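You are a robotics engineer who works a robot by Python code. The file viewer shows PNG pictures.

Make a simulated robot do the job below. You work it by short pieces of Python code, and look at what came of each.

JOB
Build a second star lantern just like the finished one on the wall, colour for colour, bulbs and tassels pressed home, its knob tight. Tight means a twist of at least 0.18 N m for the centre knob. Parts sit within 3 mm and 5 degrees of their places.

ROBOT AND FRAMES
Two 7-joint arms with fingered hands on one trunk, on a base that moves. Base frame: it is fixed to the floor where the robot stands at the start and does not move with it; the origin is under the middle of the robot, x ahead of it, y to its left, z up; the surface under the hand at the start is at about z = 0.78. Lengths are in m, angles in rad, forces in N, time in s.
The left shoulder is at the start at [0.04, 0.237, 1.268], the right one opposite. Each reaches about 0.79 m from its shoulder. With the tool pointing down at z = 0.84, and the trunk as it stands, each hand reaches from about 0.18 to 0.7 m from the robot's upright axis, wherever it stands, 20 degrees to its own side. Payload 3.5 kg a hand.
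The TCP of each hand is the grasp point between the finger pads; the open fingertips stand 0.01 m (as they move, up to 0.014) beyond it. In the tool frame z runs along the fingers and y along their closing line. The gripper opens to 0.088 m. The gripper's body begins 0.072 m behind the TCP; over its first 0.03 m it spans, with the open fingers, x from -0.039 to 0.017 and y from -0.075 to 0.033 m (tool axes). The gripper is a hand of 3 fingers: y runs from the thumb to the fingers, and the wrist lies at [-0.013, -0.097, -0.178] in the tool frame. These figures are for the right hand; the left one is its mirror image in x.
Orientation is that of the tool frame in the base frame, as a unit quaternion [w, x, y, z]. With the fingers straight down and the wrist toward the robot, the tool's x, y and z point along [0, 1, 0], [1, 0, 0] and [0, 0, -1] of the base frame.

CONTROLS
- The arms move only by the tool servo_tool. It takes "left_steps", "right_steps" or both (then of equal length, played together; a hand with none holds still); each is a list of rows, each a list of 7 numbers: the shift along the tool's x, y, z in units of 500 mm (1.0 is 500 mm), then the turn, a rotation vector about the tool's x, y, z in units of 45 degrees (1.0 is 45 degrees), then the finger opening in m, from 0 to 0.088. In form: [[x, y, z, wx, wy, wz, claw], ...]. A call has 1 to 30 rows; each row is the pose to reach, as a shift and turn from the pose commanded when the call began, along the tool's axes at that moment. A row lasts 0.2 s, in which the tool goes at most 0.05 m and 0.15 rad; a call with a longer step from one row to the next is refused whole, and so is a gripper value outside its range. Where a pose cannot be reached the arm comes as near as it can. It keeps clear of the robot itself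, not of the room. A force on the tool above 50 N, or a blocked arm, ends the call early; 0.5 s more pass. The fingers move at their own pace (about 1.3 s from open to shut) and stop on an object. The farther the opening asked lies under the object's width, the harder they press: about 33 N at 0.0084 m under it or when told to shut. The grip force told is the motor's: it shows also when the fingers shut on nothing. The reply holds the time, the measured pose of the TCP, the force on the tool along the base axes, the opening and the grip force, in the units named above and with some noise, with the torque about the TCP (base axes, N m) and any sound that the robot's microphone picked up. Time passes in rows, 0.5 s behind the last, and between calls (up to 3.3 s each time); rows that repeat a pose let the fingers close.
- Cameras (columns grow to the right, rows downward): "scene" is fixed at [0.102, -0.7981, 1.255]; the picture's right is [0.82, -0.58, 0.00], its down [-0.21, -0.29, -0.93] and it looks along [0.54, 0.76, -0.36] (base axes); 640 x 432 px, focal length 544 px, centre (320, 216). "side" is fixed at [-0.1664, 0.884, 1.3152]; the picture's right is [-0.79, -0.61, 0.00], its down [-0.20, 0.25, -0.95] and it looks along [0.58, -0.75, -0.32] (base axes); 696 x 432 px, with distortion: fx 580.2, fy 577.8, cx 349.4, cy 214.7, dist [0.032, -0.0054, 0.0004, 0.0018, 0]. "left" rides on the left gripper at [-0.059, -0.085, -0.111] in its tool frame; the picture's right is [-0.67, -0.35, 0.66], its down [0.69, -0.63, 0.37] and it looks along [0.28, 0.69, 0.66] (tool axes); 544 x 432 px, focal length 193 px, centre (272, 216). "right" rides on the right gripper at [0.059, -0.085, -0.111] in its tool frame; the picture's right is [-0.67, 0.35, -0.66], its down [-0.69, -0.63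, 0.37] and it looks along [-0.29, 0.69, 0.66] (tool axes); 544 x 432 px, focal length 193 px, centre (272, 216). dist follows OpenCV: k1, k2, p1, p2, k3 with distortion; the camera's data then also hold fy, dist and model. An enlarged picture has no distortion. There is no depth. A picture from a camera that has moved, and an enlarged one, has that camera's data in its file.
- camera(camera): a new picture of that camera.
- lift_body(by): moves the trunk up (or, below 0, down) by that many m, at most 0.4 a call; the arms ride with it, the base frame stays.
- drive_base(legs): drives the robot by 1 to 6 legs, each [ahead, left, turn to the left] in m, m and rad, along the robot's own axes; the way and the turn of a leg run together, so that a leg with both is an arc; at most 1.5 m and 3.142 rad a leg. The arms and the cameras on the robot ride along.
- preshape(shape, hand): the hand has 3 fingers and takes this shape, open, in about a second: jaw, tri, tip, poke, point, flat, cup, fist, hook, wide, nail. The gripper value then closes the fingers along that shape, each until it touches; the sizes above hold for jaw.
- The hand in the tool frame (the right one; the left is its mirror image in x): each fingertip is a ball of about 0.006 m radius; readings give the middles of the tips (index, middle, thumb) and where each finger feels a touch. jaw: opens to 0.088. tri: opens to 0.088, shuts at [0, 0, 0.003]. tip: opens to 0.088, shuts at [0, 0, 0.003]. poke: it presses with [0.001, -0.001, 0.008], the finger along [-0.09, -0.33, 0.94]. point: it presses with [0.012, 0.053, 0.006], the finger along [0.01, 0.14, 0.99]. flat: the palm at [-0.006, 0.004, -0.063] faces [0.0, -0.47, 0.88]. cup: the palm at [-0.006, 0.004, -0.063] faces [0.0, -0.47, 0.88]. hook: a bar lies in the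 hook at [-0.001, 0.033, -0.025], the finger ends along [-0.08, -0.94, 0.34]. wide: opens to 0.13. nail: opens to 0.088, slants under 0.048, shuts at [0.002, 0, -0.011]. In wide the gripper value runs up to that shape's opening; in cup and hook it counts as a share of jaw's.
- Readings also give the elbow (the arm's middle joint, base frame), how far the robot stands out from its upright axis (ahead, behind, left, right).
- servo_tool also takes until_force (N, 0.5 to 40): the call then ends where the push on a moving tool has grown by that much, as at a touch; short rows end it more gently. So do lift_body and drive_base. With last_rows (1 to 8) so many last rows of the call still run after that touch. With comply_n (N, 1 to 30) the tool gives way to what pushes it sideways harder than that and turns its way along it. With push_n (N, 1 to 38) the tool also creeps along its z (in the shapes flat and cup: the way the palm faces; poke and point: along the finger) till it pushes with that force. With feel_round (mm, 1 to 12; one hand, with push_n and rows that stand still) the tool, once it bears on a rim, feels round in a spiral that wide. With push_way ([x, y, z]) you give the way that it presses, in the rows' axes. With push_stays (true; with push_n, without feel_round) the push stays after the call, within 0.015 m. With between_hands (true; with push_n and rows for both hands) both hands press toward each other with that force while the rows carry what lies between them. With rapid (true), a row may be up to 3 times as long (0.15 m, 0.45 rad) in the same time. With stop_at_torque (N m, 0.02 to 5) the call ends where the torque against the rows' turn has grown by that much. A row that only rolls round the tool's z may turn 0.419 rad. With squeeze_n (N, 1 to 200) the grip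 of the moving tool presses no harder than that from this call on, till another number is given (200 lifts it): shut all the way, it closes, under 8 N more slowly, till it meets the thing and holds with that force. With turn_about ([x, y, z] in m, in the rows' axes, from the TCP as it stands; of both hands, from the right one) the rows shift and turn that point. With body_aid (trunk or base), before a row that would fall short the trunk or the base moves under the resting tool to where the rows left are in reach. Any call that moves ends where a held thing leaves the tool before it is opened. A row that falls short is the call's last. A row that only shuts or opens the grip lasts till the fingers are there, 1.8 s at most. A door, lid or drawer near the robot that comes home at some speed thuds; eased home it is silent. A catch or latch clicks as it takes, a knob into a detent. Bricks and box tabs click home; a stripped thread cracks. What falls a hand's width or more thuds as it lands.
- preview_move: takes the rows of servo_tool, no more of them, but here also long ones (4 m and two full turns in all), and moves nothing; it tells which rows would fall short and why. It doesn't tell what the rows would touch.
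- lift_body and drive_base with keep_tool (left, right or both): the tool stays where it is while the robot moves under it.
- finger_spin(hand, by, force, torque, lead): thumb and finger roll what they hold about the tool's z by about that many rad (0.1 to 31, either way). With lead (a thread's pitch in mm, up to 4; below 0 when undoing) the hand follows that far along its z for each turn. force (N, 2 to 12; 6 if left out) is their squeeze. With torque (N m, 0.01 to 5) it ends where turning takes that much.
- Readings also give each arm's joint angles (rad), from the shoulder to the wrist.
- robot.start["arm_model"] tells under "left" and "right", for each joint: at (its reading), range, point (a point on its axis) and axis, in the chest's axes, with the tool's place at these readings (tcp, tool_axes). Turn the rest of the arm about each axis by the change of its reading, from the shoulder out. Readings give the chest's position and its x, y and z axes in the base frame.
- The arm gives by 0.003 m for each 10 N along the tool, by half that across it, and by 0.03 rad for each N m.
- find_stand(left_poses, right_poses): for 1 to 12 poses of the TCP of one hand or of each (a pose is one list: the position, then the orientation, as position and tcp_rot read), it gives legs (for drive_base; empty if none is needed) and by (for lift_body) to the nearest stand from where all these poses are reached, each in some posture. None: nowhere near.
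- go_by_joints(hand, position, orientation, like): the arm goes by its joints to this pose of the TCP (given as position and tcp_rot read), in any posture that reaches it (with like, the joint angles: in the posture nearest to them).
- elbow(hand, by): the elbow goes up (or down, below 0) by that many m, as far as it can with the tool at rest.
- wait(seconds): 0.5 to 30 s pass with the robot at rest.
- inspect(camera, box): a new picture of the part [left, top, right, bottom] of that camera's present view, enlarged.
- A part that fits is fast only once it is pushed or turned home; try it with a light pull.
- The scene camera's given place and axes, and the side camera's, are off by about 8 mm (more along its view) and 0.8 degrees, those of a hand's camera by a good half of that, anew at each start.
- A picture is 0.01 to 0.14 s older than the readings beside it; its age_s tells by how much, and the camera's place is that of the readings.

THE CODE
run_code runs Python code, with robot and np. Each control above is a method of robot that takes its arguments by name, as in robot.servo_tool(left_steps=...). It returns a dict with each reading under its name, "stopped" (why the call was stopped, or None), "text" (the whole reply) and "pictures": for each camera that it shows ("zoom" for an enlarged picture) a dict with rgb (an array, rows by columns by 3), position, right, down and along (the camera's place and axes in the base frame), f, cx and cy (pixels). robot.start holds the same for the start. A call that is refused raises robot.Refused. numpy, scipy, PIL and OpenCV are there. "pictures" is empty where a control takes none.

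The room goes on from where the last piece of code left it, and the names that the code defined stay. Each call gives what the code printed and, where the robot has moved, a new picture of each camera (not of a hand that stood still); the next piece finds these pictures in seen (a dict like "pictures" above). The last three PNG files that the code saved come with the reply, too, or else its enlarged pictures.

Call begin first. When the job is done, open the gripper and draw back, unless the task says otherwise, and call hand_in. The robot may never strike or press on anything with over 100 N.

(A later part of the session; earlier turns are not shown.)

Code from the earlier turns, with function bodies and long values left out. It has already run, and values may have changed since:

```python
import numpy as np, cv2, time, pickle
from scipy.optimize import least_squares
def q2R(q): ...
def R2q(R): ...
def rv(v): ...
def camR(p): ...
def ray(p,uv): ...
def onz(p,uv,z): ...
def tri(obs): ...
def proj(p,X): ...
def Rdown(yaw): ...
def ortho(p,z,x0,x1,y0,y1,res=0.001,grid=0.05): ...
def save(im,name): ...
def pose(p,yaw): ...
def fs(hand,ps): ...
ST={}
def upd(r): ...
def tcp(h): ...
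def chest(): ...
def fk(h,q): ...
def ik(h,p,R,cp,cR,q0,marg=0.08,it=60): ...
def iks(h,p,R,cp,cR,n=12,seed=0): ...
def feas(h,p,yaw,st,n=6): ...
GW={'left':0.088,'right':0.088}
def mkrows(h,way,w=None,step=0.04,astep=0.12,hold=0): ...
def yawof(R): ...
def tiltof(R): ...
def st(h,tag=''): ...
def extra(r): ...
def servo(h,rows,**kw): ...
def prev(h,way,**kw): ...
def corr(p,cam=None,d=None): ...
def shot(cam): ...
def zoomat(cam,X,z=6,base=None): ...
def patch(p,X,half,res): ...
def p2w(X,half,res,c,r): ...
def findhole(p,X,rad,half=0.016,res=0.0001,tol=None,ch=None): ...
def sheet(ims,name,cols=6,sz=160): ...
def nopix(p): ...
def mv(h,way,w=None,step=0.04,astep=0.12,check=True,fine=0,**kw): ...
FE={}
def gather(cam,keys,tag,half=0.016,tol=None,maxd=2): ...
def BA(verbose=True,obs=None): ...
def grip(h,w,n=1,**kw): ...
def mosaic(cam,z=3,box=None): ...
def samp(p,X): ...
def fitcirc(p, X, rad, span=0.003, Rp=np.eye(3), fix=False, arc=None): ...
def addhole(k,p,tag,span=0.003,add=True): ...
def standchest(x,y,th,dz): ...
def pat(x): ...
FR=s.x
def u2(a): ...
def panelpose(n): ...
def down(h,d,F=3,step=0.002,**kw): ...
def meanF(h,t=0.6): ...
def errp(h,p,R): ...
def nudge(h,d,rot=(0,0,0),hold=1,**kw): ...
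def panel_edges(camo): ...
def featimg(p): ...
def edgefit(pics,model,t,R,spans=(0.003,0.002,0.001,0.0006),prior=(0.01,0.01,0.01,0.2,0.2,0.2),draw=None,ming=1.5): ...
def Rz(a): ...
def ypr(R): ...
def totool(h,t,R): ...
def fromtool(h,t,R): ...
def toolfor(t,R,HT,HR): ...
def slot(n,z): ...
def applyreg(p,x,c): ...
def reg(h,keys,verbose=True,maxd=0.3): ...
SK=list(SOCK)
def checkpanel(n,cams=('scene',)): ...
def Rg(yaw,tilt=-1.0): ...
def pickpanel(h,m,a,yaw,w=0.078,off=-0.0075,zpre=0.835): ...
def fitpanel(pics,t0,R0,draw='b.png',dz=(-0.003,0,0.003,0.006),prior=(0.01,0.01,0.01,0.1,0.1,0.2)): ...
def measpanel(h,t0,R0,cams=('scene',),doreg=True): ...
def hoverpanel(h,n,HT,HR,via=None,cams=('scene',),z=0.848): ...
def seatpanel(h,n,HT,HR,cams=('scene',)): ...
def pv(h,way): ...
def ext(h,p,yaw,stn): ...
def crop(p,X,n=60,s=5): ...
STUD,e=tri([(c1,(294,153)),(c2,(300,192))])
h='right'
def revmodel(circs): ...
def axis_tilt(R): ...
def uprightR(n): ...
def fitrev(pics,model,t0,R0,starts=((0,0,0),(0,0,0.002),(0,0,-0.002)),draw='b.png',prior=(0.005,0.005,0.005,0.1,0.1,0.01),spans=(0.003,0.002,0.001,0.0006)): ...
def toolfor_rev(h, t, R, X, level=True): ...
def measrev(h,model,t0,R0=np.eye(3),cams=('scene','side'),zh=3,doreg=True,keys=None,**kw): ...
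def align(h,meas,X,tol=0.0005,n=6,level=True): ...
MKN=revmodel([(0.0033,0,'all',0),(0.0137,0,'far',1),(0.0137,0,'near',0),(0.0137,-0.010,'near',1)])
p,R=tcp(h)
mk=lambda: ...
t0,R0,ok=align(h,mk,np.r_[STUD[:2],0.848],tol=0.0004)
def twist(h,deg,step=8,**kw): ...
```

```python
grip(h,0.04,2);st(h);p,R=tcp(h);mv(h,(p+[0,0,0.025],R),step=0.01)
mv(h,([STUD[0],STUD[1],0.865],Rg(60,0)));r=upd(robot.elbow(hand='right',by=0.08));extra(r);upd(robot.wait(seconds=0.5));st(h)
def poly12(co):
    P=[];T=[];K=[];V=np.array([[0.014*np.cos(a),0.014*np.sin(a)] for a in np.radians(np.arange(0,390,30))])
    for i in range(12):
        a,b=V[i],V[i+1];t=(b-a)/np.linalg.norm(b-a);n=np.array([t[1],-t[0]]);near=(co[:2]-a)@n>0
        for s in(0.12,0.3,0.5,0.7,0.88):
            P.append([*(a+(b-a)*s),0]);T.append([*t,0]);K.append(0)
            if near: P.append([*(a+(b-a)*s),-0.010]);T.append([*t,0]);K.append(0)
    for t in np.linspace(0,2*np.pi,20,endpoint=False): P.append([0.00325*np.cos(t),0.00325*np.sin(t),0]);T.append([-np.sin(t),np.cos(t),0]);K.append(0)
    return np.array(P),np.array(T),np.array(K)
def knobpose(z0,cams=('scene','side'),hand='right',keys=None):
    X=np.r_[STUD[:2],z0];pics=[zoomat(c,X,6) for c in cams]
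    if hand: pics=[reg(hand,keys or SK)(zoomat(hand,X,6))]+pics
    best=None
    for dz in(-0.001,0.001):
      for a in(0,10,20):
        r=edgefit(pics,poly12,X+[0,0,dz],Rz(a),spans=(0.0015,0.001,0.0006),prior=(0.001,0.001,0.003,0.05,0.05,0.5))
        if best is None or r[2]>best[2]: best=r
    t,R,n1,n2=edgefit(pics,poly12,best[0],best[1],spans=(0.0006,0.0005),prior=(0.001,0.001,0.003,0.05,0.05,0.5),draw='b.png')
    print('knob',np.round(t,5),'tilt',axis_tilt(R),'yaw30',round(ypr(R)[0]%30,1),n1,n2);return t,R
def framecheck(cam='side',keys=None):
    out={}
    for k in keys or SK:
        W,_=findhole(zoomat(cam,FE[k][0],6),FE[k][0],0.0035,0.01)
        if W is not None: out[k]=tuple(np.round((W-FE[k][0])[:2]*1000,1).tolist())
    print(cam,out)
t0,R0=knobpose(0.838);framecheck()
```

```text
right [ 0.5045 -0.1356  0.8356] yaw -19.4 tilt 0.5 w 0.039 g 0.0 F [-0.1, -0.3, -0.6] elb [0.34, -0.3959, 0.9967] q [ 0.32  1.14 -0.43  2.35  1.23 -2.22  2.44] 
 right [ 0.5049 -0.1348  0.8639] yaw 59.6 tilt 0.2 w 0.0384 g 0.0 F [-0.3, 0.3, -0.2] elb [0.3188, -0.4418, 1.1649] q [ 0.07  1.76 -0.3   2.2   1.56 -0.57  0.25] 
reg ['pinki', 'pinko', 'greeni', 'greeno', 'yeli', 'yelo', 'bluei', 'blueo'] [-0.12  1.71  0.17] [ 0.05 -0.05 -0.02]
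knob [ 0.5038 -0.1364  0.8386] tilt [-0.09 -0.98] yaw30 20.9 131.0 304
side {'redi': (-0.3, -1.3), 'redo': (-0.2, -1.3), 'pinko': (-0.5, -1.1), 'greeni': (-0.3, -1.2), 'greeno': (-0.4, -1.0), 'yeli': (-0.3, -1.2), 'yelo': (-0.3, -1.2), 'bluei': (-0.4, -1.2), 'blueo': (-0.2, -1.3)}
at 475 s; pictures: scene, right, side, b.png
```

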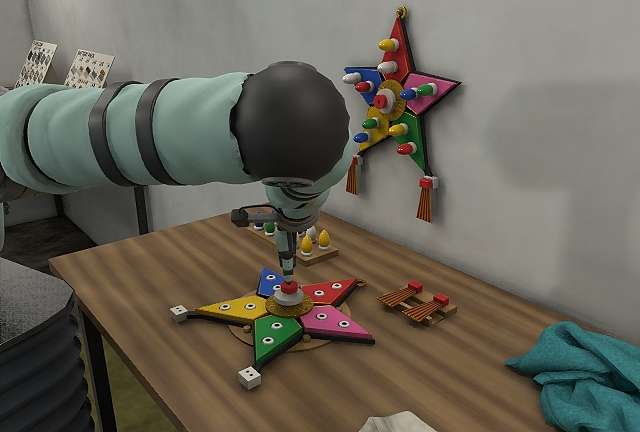

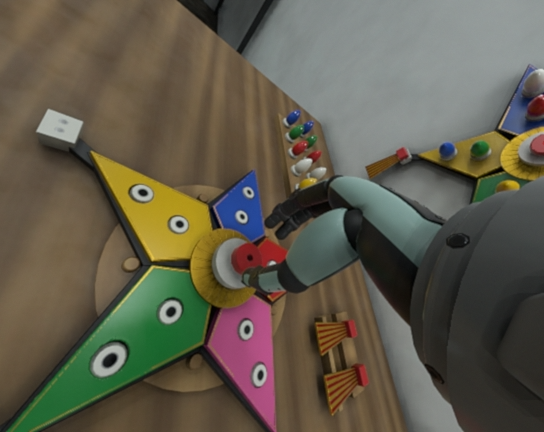

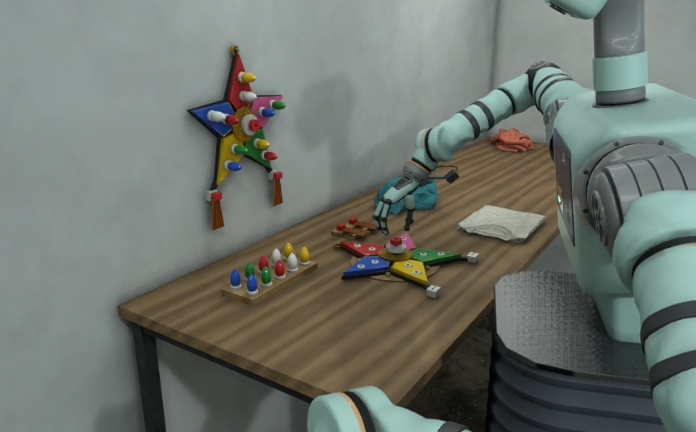

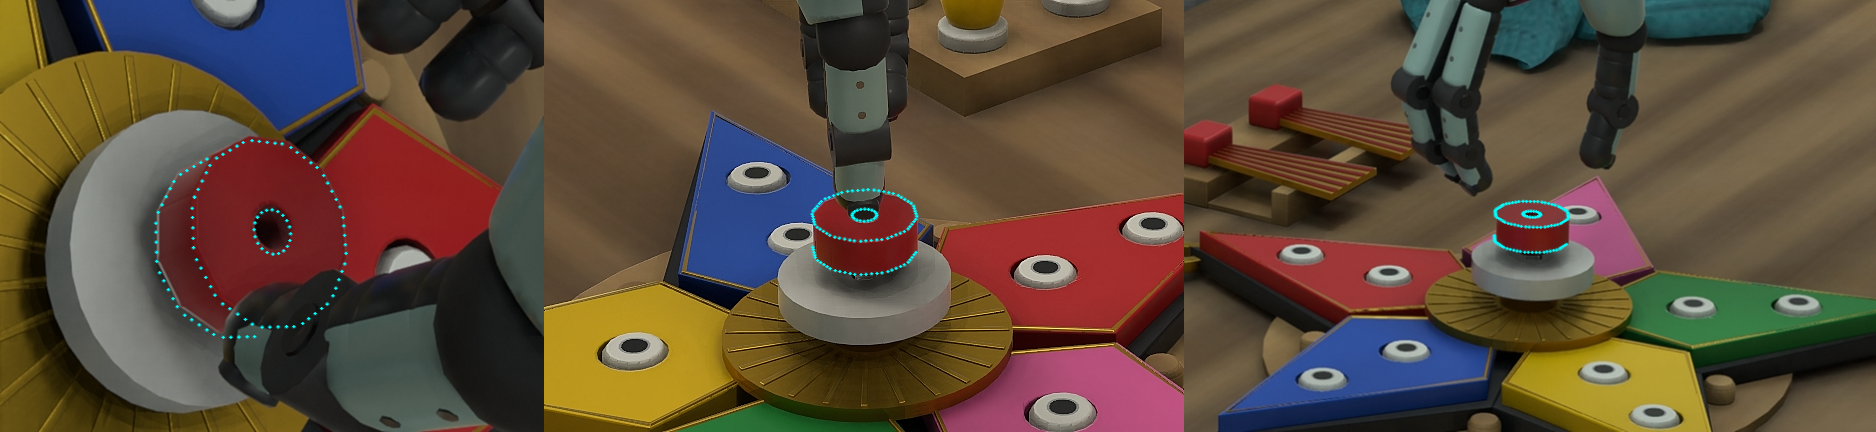

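```python
LIVE=list(SK)
def updframe(cams=('scene','side'),keys=None,verbose=True):
    global FR,STUD
    ob=[]
    for cam in cams:
        for k in keys or LIVE:
            W,_=findhole(zoomat(cam,FE[k][0],6),FE[k][0],0.0035,0.012,tol=0.006)
            if W is not None: ob.append((SK.index(k),W[:2]))
    if len(ob)<2: print('frame: too few');return
    ii=[o[0] for o in ob];Wd=np.array([o[1] for o in ob])
    s=least_squares(lambda x:np.r_[(pat(np.r_[x,FR[3:]])[ii]-Wd).ravel()/0.00015,(x[2]-FR[2])/0.01],FR[:3],loss='soft_l1',x_scale=[.001,.001,.01])
    if verbose: print('frame',np.round(s.x[:2],5),round(np.degrees(s.x[2]),2),'moved',np.round((s.x[:2]-FR[:2])*1000,2),round(np.degrees(s.x[2]-FR[2]),2),'n',len(ob),'max res',round(np.abs(s.fun[:-1]).max()*0.15,2))
    FR=np.r_[s.x,FR[3:]];STUD=np.r_[FR[:2],0.8307]
    for k,xy in zip(SK,pat(FR)): FE[k]=(np.r_[xy,0.8012],0.0035)
updframe()
upd(robot.preshape(shape='tip',hand=h));GW[h]=0.088
mv(h,([STUD[0],STUD[1],0.85],Rg(60,0)),w=0.04,step=0.01)
def truetcp(h,keys=None):
    f=reg(h,keys or LIVE,verbose=False);return tcp(h)[0]+getattr(f,'x',np.zeros(6))[:3]
def goto_true(h,X,R,tol=0.0005,n=5,keys=None,step=0.004):
    for i in range(n):
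        upd(robot.wait(seconds=0.5));e=truetcp(h,keys)-X
        if np.linalg.norm(e[:2])<tol and abs(e[2])<0.001: break
        mv(h,(tcp(h)[0]-e,R),step=step,check=False)
    print('true err',np.round(e*1000,2),i)
goto_true(h,np.r_[STUD[:2],0.8362],Rg(60,0))
r=upd(robot.finger_spin(hand=h,by=6.28,force=6,torque=0.1,lead=1.25));print(r['text'])
```

```text
frame [ 0.5036 -0.1369] 4.86 moved [-0.31 -1.21] -0.05 n 19 max res 0.22
true err [-2.07 -1.58  0.27] 4
time_s: 507.6
left_position: [0.1597, 0.6202, 0.7802]
left_tcp_rot: [-0.003, 0.259, 0.966, -0.001]
left_force: [0.0, 0.0, 0.1]
left_mean force: [-0.05, -0.17, 0.0]
left_wrist_torque: [0.01, 0.0, -0.03]
left_width: 0.0729
left_grasp_force: 0.0
left_shape: tri
left_fingertips: [[-0.007, 0.0425, 0.0033], [0.0083, 0.0414, 0.0033], [-0.0007, -0.042, 0.0025]]
left_joint angles: [-0.08, 1.129, -0.009, 1.957, 0.902, -1.351, 1.447]
left_elbow: [-0.1756, 0.4833, 0.9941]
right_position: [0.5057, -0.1364, 0.8346]
right_tcp_rot: [0.002, 0.261, 0.965, -0.001]
right_force: [0.2, -0.2, -0.7]
right_mean force: [-0.42, -0.99, -0.16]
right_wrist_torque: [0.01, -0.02, -0.02]
right_width: 0.024
right_grasp_force: 0.1
right_shape: tip
right_fingertips: [[0.0076, 0.0175, 0.0037], [-0.0072, -0.0023, -0.0423], [-0.0076, -0.019, 0.0028]]
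right_joint angles: [0.127, 1.651, -0.414, 2.155, 1.456, -0.588, 0.25]
right_elbow: [0.3225, -0.4421, 1.1357]
trunk travel left (down, up): [-0.208, 0.246]
robot x, y, heading: [0.0024, -0.0041, 0.448]
stands out: [0.464, 0.258, 0.585, 0.608]
chest position: [0.019, 0.0088, 1.1313]
chest axes: [[0.8895, 0.4272, -0.1621], [-0.433, 0.9014, -0.0001], [0.1461, 0.0703, 0.9868]]
fingers rolled: 6.301
strokes: 11
at 508 s; pictures: scene, right, side, 1614_zoom.png, 1615_zoom.png, 1616_zoom.png
```

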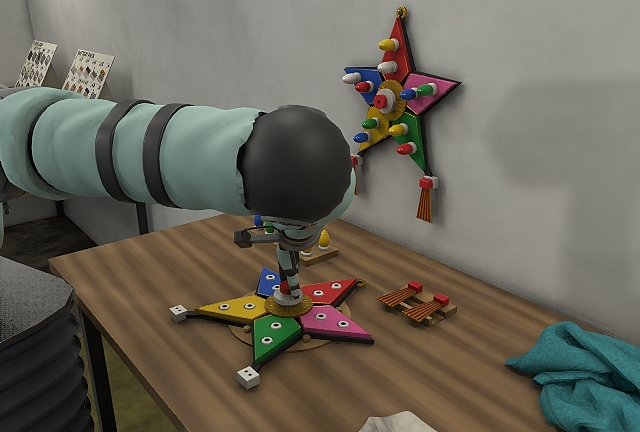

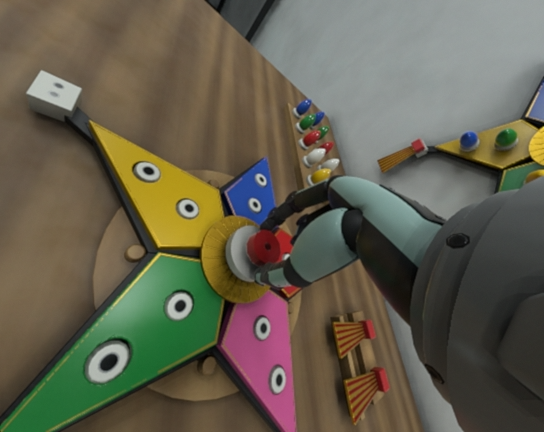

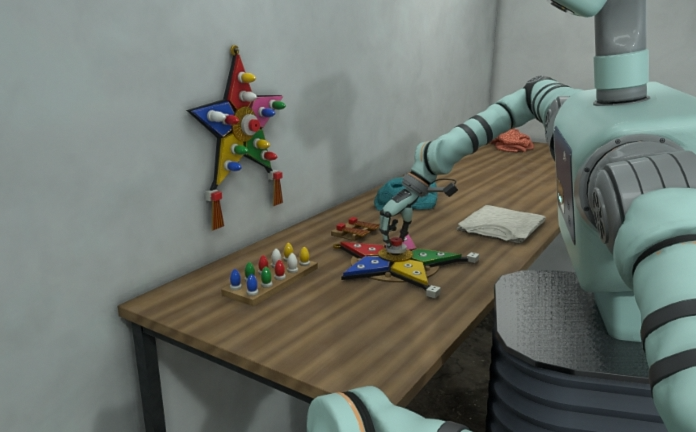

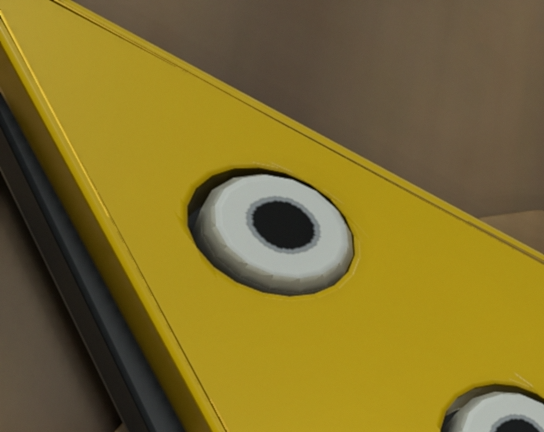

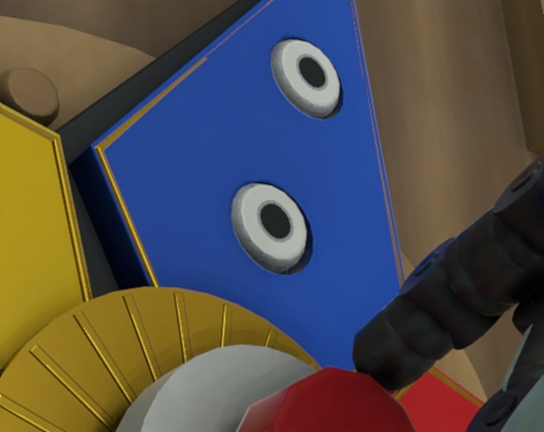

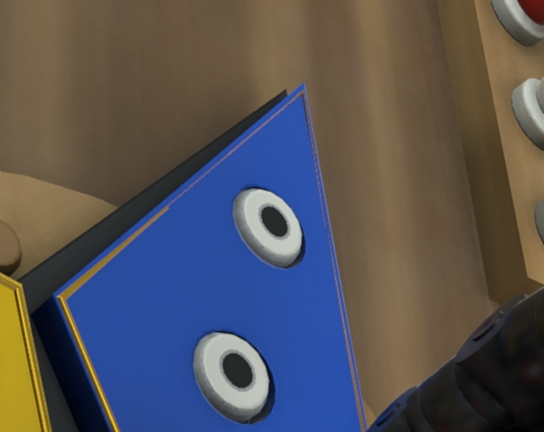

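```python
updframe();t0,R0=knobpose(0.8375);print(np.round((truetcp(h)-STUD)*1000,2))
```

```text
frame [ 0.5028 -0.136 ] 4.7 moved [-0.8   0.92] -0.17 n 18 max res 0.27
reg ['pinki', 'pinko', 'greeni', 'greeno', 'yeli', 'yelo', 'bluei', 'blueo'] [ 0.43  0.34 -1.35] [ 0.03  0.03 -0.12]
knob [ 0.5028 -0.1359  0.8372] tilt [1.48 0.06] yaw30 21.6 171.0 301
[ 3.35 -0.08  2.54]
at 508 s; pictures: b.png
```

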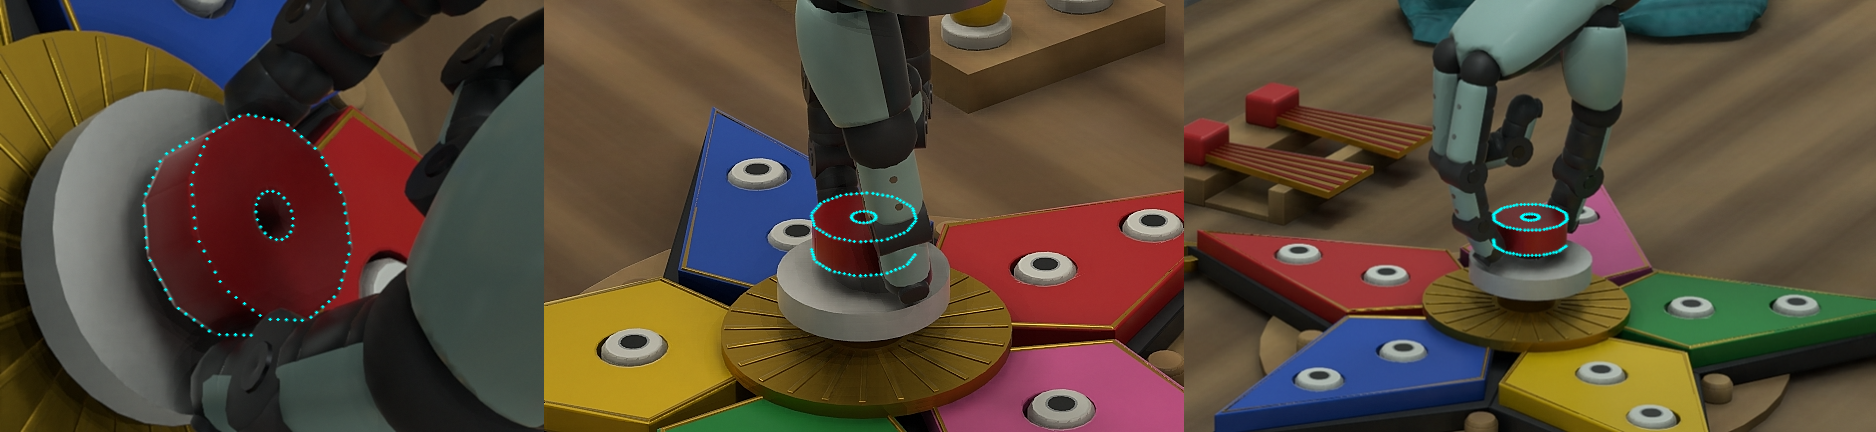

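```python
def shift(h,d,step=0.003,**kw):
    p,R=tcp(h);d=np.array(d,float);n=max(1,int(np.ceil(np.linalg.norm(d)/step)))
    rows=[[*map(float,R.T@d*(i+1)/n/0.5),0,0,0,GW[h]] for i in range(n)]
    return servo(h,rows+[rows[-1]],**kw)
def goto_true(h,X,tol=0.0005,n=7,keys=None,gain=0.75):
    for i in range(n+1):
        upd(robot.wait(seconds=0.5));e=truetcp(h,keys)-X
        if (np.linalg.norm(e[:2])<tol and abs(e[2])<0.001) or i==n: break
        shift(h,-e*(1 if np.linalg.norm(e)>0.003 else gain))
    print('true err',np.round(e*1000,2),i)
grip(h,0.038,2)
goto_true(h,np.r_[STUD[:2],0.8352])
r=upd(robot.finger_spin(hand=h,by=6.28,force=6,torque=0.1,lead=1.4));extra(r);st(h)
updframe();t0,R0=knobpose(0.836);print(np.round((truetcp(h)-STUD)*1000,2))
```

```text
true err [-0.36 -1.54  0.51] 7
   > fingers rolled: 6.301
   > strokes: 11
 right [ 0.5032 -0.1365  0.8345] yaw 59.7 tilt 0.3 w 0.0274 g 0.1 F [-1.3, -1.2, 0.1] elb [0.3225, -0.4467, 1.1363] q [ 0.12  1.66 -0.41  2.17  1.44 -0.58  0.26] 
frame [ 0.5028 -0.136 ] 4.69 moved [-0.01  0.01] -0.0 n 18 max res 0.23
reg ['pinki', 'pinko', 'greeni', 'greeno', 'yeli', 'yelo', 'bluei', 'blueo'] [ 0.47 -0.27 -1.14] [-0.05 -0.01 -0.03]
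knob [ 0.5028 -0.136   0.8358] tilt [ 1.03 -0.56] yaw30 26.1 155.0 299
[ 0.9  -0.81  2.66]
at 542 s; pictures: scene, side, b.png
```

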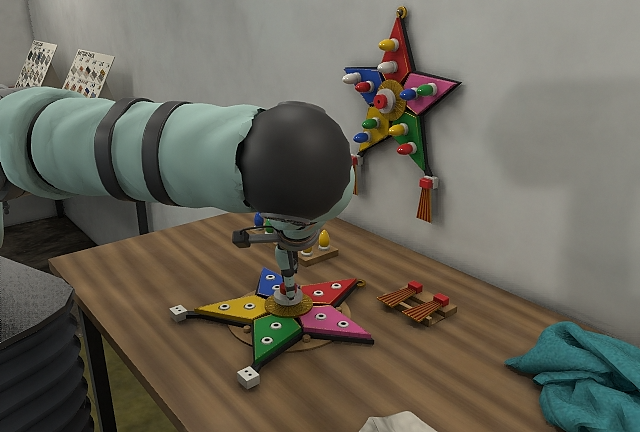

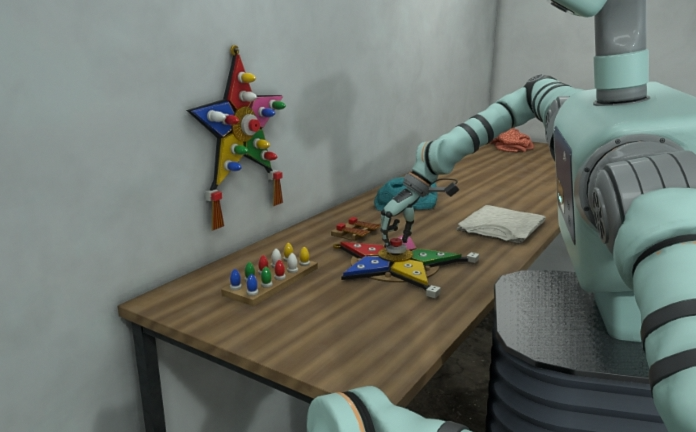

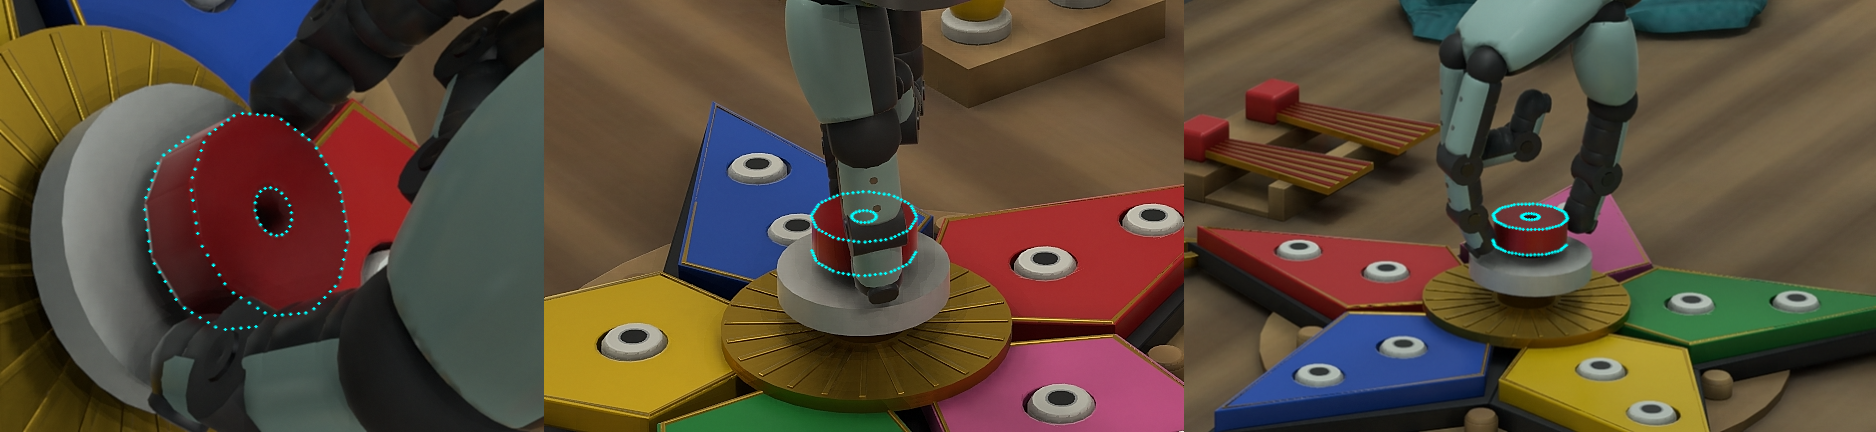

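```python
r=upd(robot.finger_spin(hand=h,by=5.0,force=7,torque=0.1,lead=1.0));extra(r);st(h)
updframe();t0,R0=knobpose(0.835);print(np.round((truetcp(h)-STUD)*1000,2))
```

```text
> fingers rolled: 4.451
   > strokes: 7
 right [ 0.503  -0.1367  0.8331] yaw 59.7 tilt 0.2 w 0.0208 g 8.4 F [-0.1, 2.5, 0.1] elb [0.3215, -0.4448, 1.1359] q [ 0.12  1.66 -0.41  2.17  1.44 -0.58  0.26] STOP the wrist has no room to roll
frame [ 0.504  -0.1357] 3.55 moved [1.19 0.24] -1.14 n 18 max res 0.24
reg ['pinki', 'pinko', 'greeni', 'greeno', 'yeli', 'yelo', 'bluei', 'blueo'] [ 0.9  -0.43  0.58] [ 0.06 -0.08 -0.07]
knob [ 0.504  -0.1357  0.835 ] tilt [ 0.93 -0.58] yaw30 28.3 164.0 289
[-0.07 -1.41  2.98]
at 564 s; pictures: scene, right, side, b.png
```

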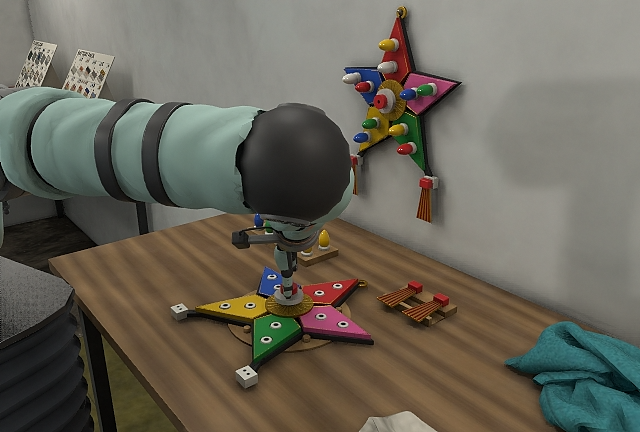

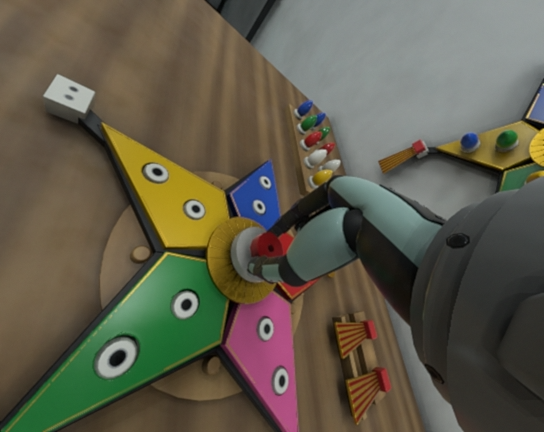

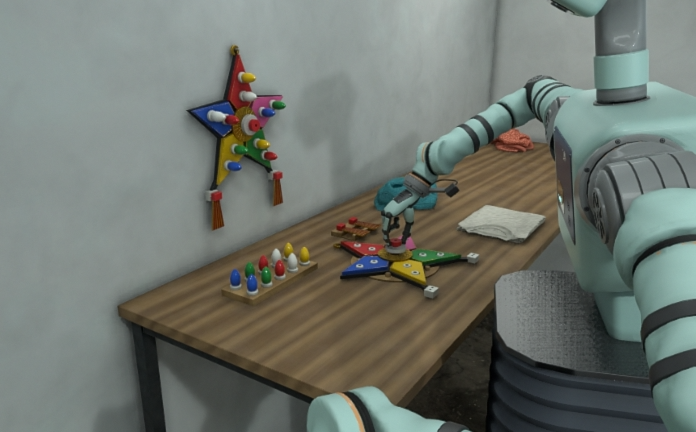

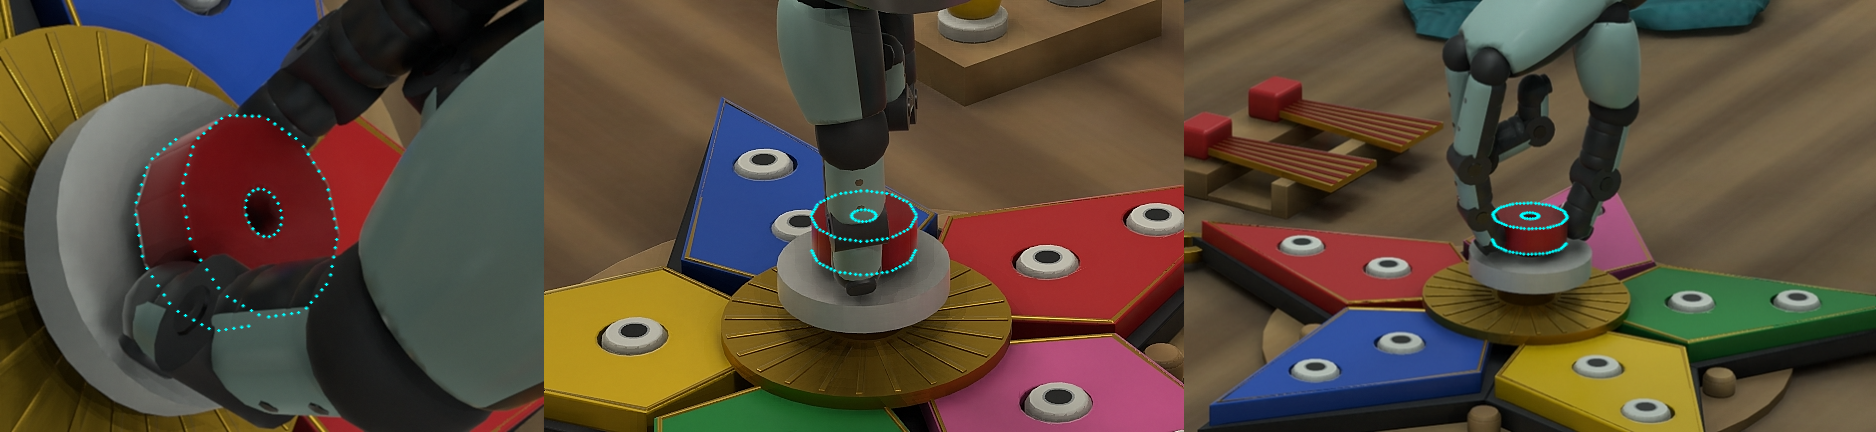

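```python
grip(h,0.042,2);shift(h,[0,0,0.02],step=0.01)
upd(robot.preshape(shape='tri',hand=h));GW[h]=0.088
mv(h,([STUD[0],STUD[1],0.845],Rg(95,-0.3)),w=0.042,step=0.01)
goto_true(h,np.r_[STUD[:2],0.8335],tol=0.0007)
def meanT(h,n=8):
    T=[];F=[]
    for i in range(n):
        r=upd(robot.wait(seconds=0.5));T.append(r[h+'_wrist_torque']);F.append(r[h+'_mean force'])
    return np.round(np.mean(T,0),3),np.round(np.mean(F,0),2)
T0=meanT(h);print('free',T0)
servo(h,[[0,0,0,0,0,0,0.005]]*4,squeeze_n=25);st(h,'shut');print(ST.get(h+'_touch'),meanT(h,5))
r=twist(h,16,step=1.0,stop_at_torque=0.15);print(meanT(h,5),ST.get(h+'_touch'))
updframe();t0,R0=knobpose(0.835)
```

```text
true err [ 0.85  2.7  -2.37] 7
free (array([-0.006, -0.008, -0.016]), array([0.06, 0.05, 0.02]))
shut right [ 0.5029 -0.1356  0.8318] yaw 95.4 tilt 0.3 w 0.0176 g 25.1 F [-2.8, -1.9, 0.6] elb [0.3357, -0.4342, 1.0911] q [ 0.25  1.49 -0.39  1.93  2.21 -1.03 -0.74] 
[[0.0045, 0.0114, 0.0028], [-0.0083, 0.0107, 0.0027], [-0.0002, -0.0142, 0.0016]] (array([0.018, 0.016, 0.02 ]), array([-2.7 , -2.19,  0.07]))
   > stopped in row 13 (right hand): the torque grew by the amount asked; the commanded pose is now the measured one
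twist right [ 0.5016 -0.1356  0.8335] yaw 84.0 tilt 0.5 w 0.0172 g 24.8 F [-1.4, -0.7, 0.9] elb [0.3301, -0.4414, 1.1068] q [ 0.19  1.55 -0.39  2.    2.07 -0.83 -0.55] STOP stopped in row 13 (right hand): the torque grew by the amount asked; the commanded pose is now the measured one
  torque [-0.02, 0.0, 0.12]
(array([ 0.008, -0.016,  0.14 ]), array([-0.02,  0.31,  0.6 ])) [[0.0063, 0.0098, 0.0027], [-0.0072, 0.0119, 0.003], [-0.0011, -0.0132, 0.0022]]
frame [ 0.5044 -0.1356] 4.2 moved [0.46 0.1 ] 0.64 n 16 max res 0.16
reg ['redo', 'pinki', 'pinko', 'greeni', 'greeno', 'yeli', 'yelo'] [-0.09 -0.02 -0.32] [ 0.08  0.03 -0.02]
knob [ 0.5043 -0.1356  0.8352] tilt [ 0.08 -0.22] yaw30 24.8 128.0 274
at 593 s; pictures: scene, right, side, b.png
```

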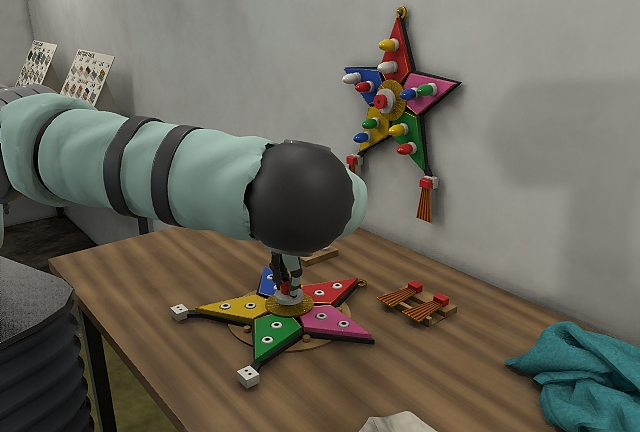

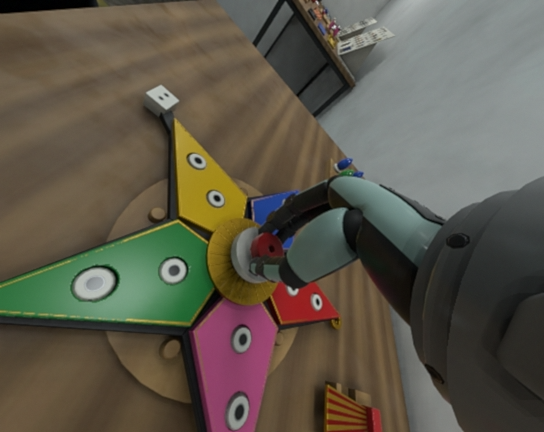

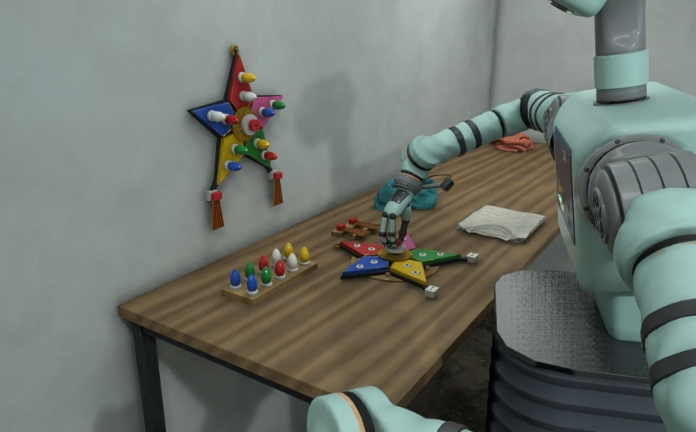

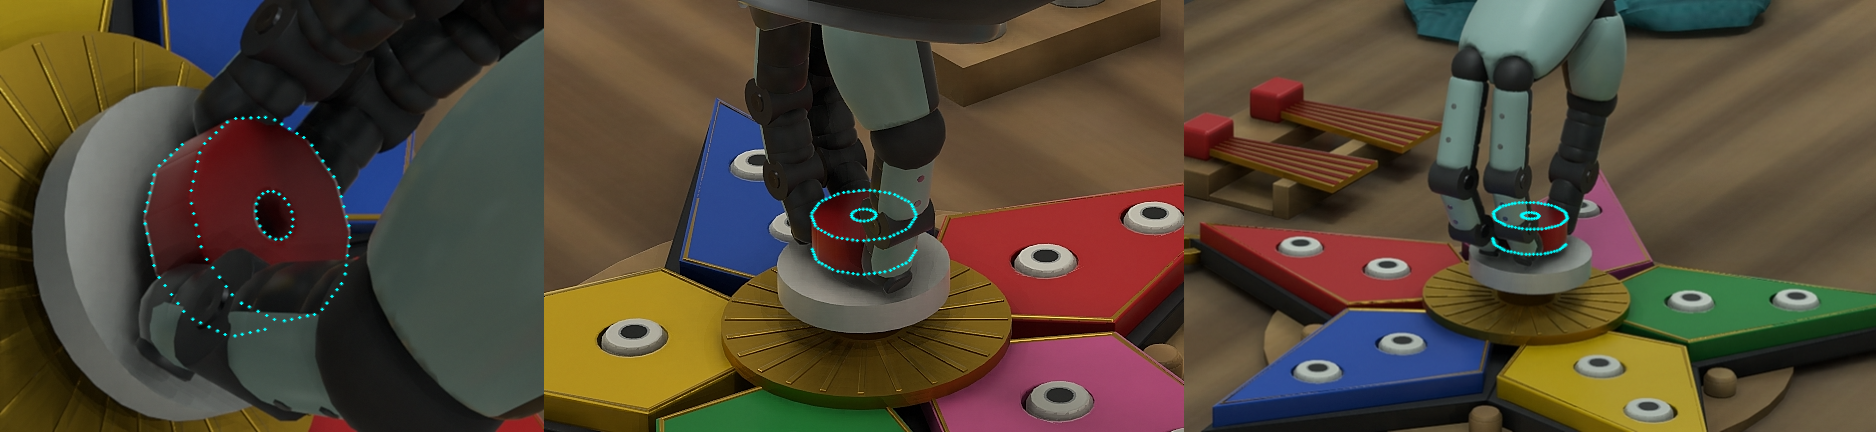

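```python
for i in range(8):
    r=twist(h,5,step=0.8,stop_at_torque=0.09)
    T,F=meanT(h,5);tz=T[2]-T0[0][2];print('   Tz',round(tz,3),F)
    updframe(cams=('side','scene'));t0,R0=knobpose(0.835,hand=None)
    if tz>0.255 or abs(np.degrees(FR[2])-4.9)>4: break
```

```text
twist right [ 0.5026 -0.1354  0.8332] yaw 79.2 tilt 0.7 w 0.0169 g 25.1 F [0.1, 0.5, 0.5] elb [0.3264, -0.4424, 1.1156] q [ 0.17  1.58 -0.4   2.03  1.99 -0.75 -0.45] 
  torque [0.02, 0.01, 0.21]
   Tz 0.164 [-0.73  0.71 -0.05]
frame [ 0.5039 -0.1357] 3.44 moved [-0.5  -0.11] -0.76 n 16 max res 0.2
knob [ 0.5041 -0.1355  0.835 ] tilt [-0.37 -0.6 ] yaw30 14.4 60.0 161
twist right [ 0.5024 -0.1344  0.8327] yaw 74.1 tilt 0.4 w 0.0172 g 25.1 F [-1.2, -0.2, -0.9] elb [0.3238, -0.4457, 1.1254] q [ 0.17  1.61 -0.42  2.07  1.87 -0.67 -0.3 ] 
  torque [0.01, 0.01, 0.19]
   Tz 0.198 [-1.19  0.83  0.07]
frame [ 0.5039 -0.1357] 3.45 moved [-0.02  0.03] 0.02 n 16 max res 0.2
knob [ 0.5039 -0.1357  0.8349] tilt [ 1.32 -0.4 ] yaw30 19.4 69.0 180
twist right [ 0.5022 -0.1342  0.8324] yaw 69.0 tilt 0.3 w 0.0172 g 24.9 F [-1.6, -0.1, 0.9] elb [0.3276, -0.4437, 1.1328] q [ 0.15  1.64 -0.43  2.1   1.74 -0.61 -0.13] 
  torque [-0.02, 0.0, 0.2]
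   Tz 0.192 [-0.05  0.19  0.73]
frame [ 0.5039 -0.1357] 3.45 moved [-0.    0.01] 0.0 n 17 max res 0.26
knob [ 0.5037 -0.1359  0.835 ] tilt [-0.26 -1.91] yaw30 12.6 72.0 178
twist right [ 0.5025 -0.1342  0.8324] yaw 64.1 tilt 0.6 w 0.0171 g 25.2 F [-3.7, 0.5, 0.2] elb [0.3208, -0.442, 1.1326] q [ 0.15  1.65 -0.44  2.13  1.6  -0.58  0.06] 
  torque [0.03, 0.01, 0.19]
   Tz 0.21 [-3.44 -1.19  1.14]
frame [ 0.5039 -0.1357] 3.45 moved [0.01 0.  ] -0.0 n 17 max res 0.25
knob [ 0.5039 -0.1356  0.8349] tilt [ 0.32 -1.04] yaw30 9.0 92.0 187
twist right [ 0.5025 -0.1341  0.8325] yaw 59.1 tilt 0.5 w 0.0169 g 25.5 F [-3.3, 1.7, -0.6] elb [0.3242, -0.4437, 1.1354] q [ 0.13  1.65 -0.42  2.16  1.44 -0.58  0.28] 
  torque [0.0, -0.03, 0.18]
   Tz 0.214 [-2.31  1.24  0.38]
frame [ 0.5039 -0.1357] 3.46 moved [ 0.   -0.01] 0.0 n 17 max res 0.26
knob [ 0.504  -0.1354  0.835 ] tilt [-0.19 -0.98] yaw30 28.0 90.0 197
twist right [ 0.5017 -0.1348  0.8327] yaw 54.4 tilt 0.7 w 0.0175 g 25.4 F [-4.6, 2.3, -0.1] elb [0.3201, -0.4454, 1.1321] q [ 0.1   1.64 -0.39  2.19  1.31 -0.61  0.48] 
  torque [0.02, -0.04, 0.18]
   Tz 0.19 [-5.18  2.59  0.02]
frame [ 0.5039 -0.1357] 3.46 moved [ 0. -0.] 0.0 n 17 max res 0.26
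knob [ 0.5041 -0.1354  0.835 ] tilt [ 0.08 -0.85] yaw30 28.0 96.0 194
twist right [ 0.5013 -0.1346  0.8327] yaw 48.9 tilt 0.6 w 0.0179 g 25.0 F [-7.0, 3.8, -0.5] elb [0.3208, -0.4472, 1.1222] q [ 0.07  1.61 -0.35  2.22  1.18 -0.7   0.7 ] 
  torque [0.05, -0.02, 0.2]
   Tz 0.24 [-5.19  3.02 -0.06]
frame [ 0.5039 -0.1357] 3.47 moved [ 0.01 -0.01] 0.01 n 17 max res 0.26
knob [ 0.5041 -0.1354  0.835 ] tilt [ 0.03 -0.88] yaw30 25.9 99.0 192
twist right [ 0.5013 -0.133   0.8326] yaw 44.4 tilt 0.4 w 0.0178 g 24.7 F [-5.6, 3.6, 0.2] elb [0.3136, -0.4516, 1.1131] q [ 0.05  1.58 -0.32  2.24  1.1  -0.77  0.85] 
  torque [0.05, 0.03, 0.23]
   Tz 0.228 [-4.96  3.69 -0.12]
frame [ 0.5039 -0.1357] 3.49 moved [ 0.01 -0.01] 0.02 n 17 max res 0.25
knob [ 0.504  -0.1355  0.8349] tilt [ 0.15 -0.83] yaw30 19.4 89.0 191
at 628 s; pictures: scene, right, side, b.png
```

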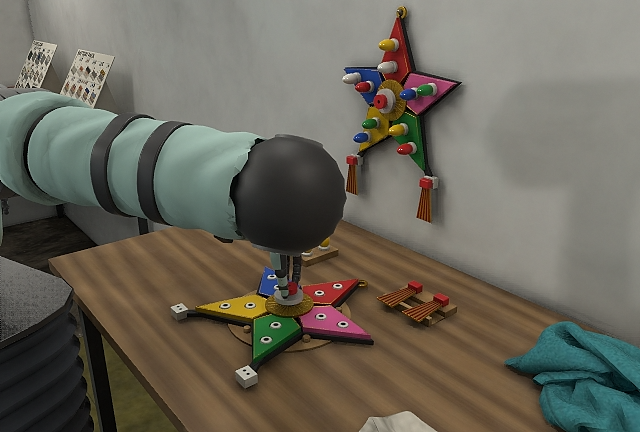

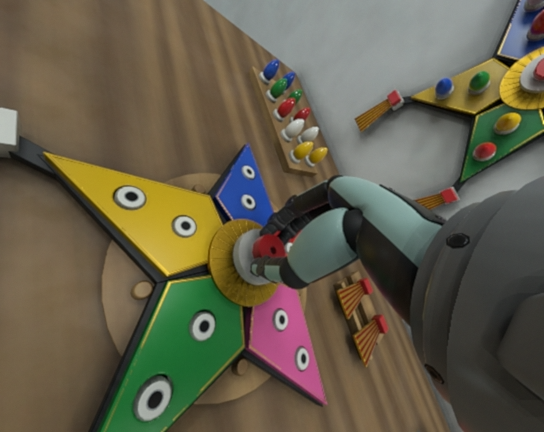

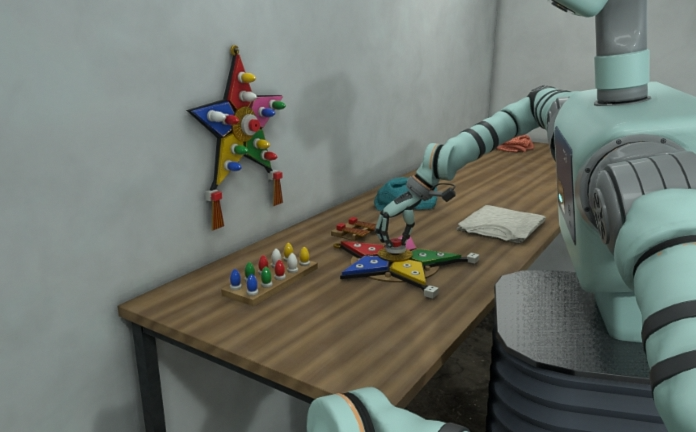

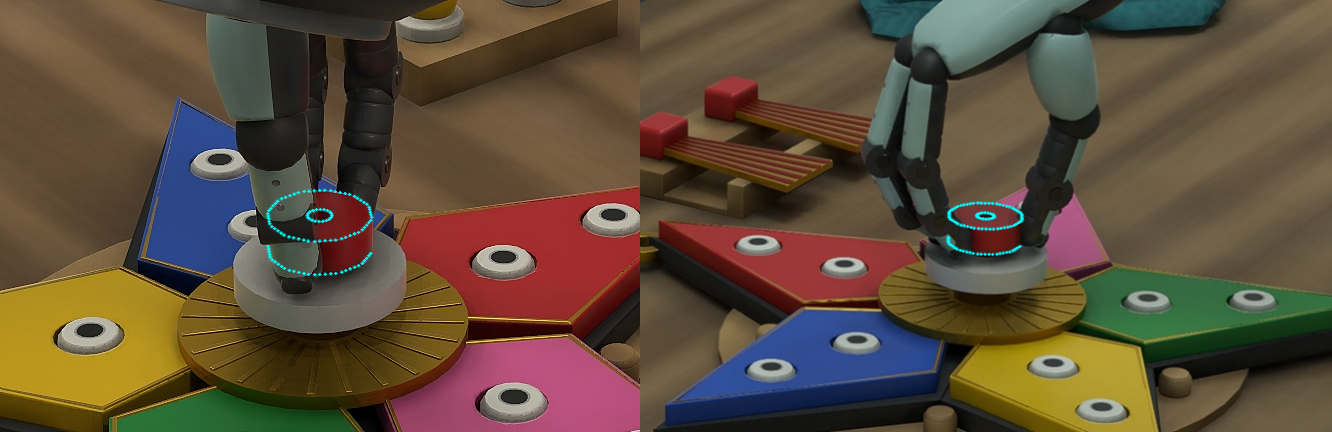

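```python
grip(h,0.042,2);shift(h,[0,0,0.025],step=0.01)
mv(h,([STUD[0],STUD[1],0.86],Rg(80,-0.3)),step=0.01);upd(robot.wait(seconds=0.5));updframe()
t0,R0=knobpose(0.835)
# watch how small shifts are followed
mv(h,([STUD[0],STUD[1],0.842],Rg(80,-0.3)),step=0.006)
for d in ([0,0,0],[1,0,0],[1,0,0],[-1,0,0],[-1,0,0],[0,1,0],[0,1,0],[0,-1,0],[0,-1,0],[0.5,0,0],[0.5,0,0],[0,0,-1],[0,0,-1]):
    shift(h,np.array(d)/1000);upd(robot.wait(seconds=0.5));print(d,np.round((tcp(h)[0]-STUD)*1000,2),np.round((truetcp(h)-STUD)*1000,2),ST[h+'_joint angles'],ST['chest position'])
```

```text
frame [ 0.5039 -0.1357] 3.48 moved [-0.03  0.03] -0.01 n 19 max res 0.24
reg ['redo', 'pinki', 'pinko', 'greeni', 'yeli', 'yelo', 'bluei', 'blueo'] [1.26 0.36 0.13] [0.05 0.01 0.03]
knob [ 0.5039 -0.1357  0.8349] tilt [1.21 0.82] yaw30 22.5 169.0 322
[0, 0, 0] [-0.21 -1.41 10.2 ] [ 0.19 -1.11  9.55] [0.155, 1.607, -0.372, 2.04, 2.025, -0.747, -0.478] [0.0191, 0.0091, 1.1308]
[1, 0, 0] [ 1.39 -2.41 10.5 ] [ 2.12 -1.52  9.26] [0.155, 1.607, -0.368, 2.037, 2.03, -0.749, -0.482] [0.0191, 0.0091, 1.1308]
[1, 0, 0] [ 1.19 -2.51 10.  ] [ 1.32 -1.88 10.71] [0.161, 1.604, -0.37, 2.033, 2.03, -0.754, -0.482] [0.0191, 0.0091, 1.1308]
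[-1, 0, 0] [ 0.69 -2.21  9.5 ] [ 0.79 -1.63 10.17] [0.161, 1.604, -0.372, 2.035, 2.028, -0.752, -0.48] [0.0191, 0.0091, 1.1308]
[-1, 0, 0] [ 0.59 -1.11 11.  ] [ 0.05 -0.51 11.6 ] [0.155, 1.607, -0.37, 2.039, 2.026, -0.747, -0.48] [0.0191, 0.0091, 1.1308]
[0, 1, 0] [-0.01 -0.21  8.6 ] [-0.28 -0.27  8.63] [0.161, 1.604, -0.374, 2.04, 2.019, -0.749, -0.473] [0.0191, 0.0091, 1.1308]
[0, 1, 0] [0.39 1.19 9.9 ] [-1.13  3.24  9.85] [0.166, 1.602, -0.377, 2.04, 2.016, -0.75, -0.466] [0.0191, 0.0091, 1.1308]
[0, -1, 0] [ 0.89 -0.41 10.6 ] [ 0.02  0.42 10.19] [0.161, 1.604, -0.374, 2.04, 2.019, -0.749, -0.473] [0.0191, 0.0091, 1.1308]
[0, -1, 0] [-0.41 -1.81 10.8 ] [-0.85 -2.02 10.66] [0.152, 1.609, -0.368, 2.042, 2.026, -0.745, -0.48] [0.0191, 0.0091, 1.1308]
[0.5, 0, 0] [-0.21 -2.21 10.4 ] [-0.6  -2.43 10.22] [0.152, 1.607, -0.368, 2.04, 2.026, -0.745, -0.482] [0.0191, 0.0091, 1.1308]
[0.5, 0, 0] [ 1.89 -2.41 12.4 ] [ 1.8  -2.02 11.03] [0.157, 1.606, -0.37, 2.037, 2.028, -0.75, -0.478] [0.0191, 0.0091, 1.1308]
[0, 0, -1] [ 1.79 -1.81  9.9 ] [ 1.16 -1.65  9.05] [0.157, 1.602, -0.372, 2.033, 2.026, -0.75, -0.482] [0.0191, 0.0091, 1.1308]
[0, 0, -1] [ 1.29 -1.51  9.5 ] [ 0.64 -1.39  8.62] [0.157, 1.6, -0.374, 2.035, 2.023, -0.749, -0.48] [0.0191, 0.0091, 1.1308]
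at 649 s; pictures: scene, right, side, b.png
```

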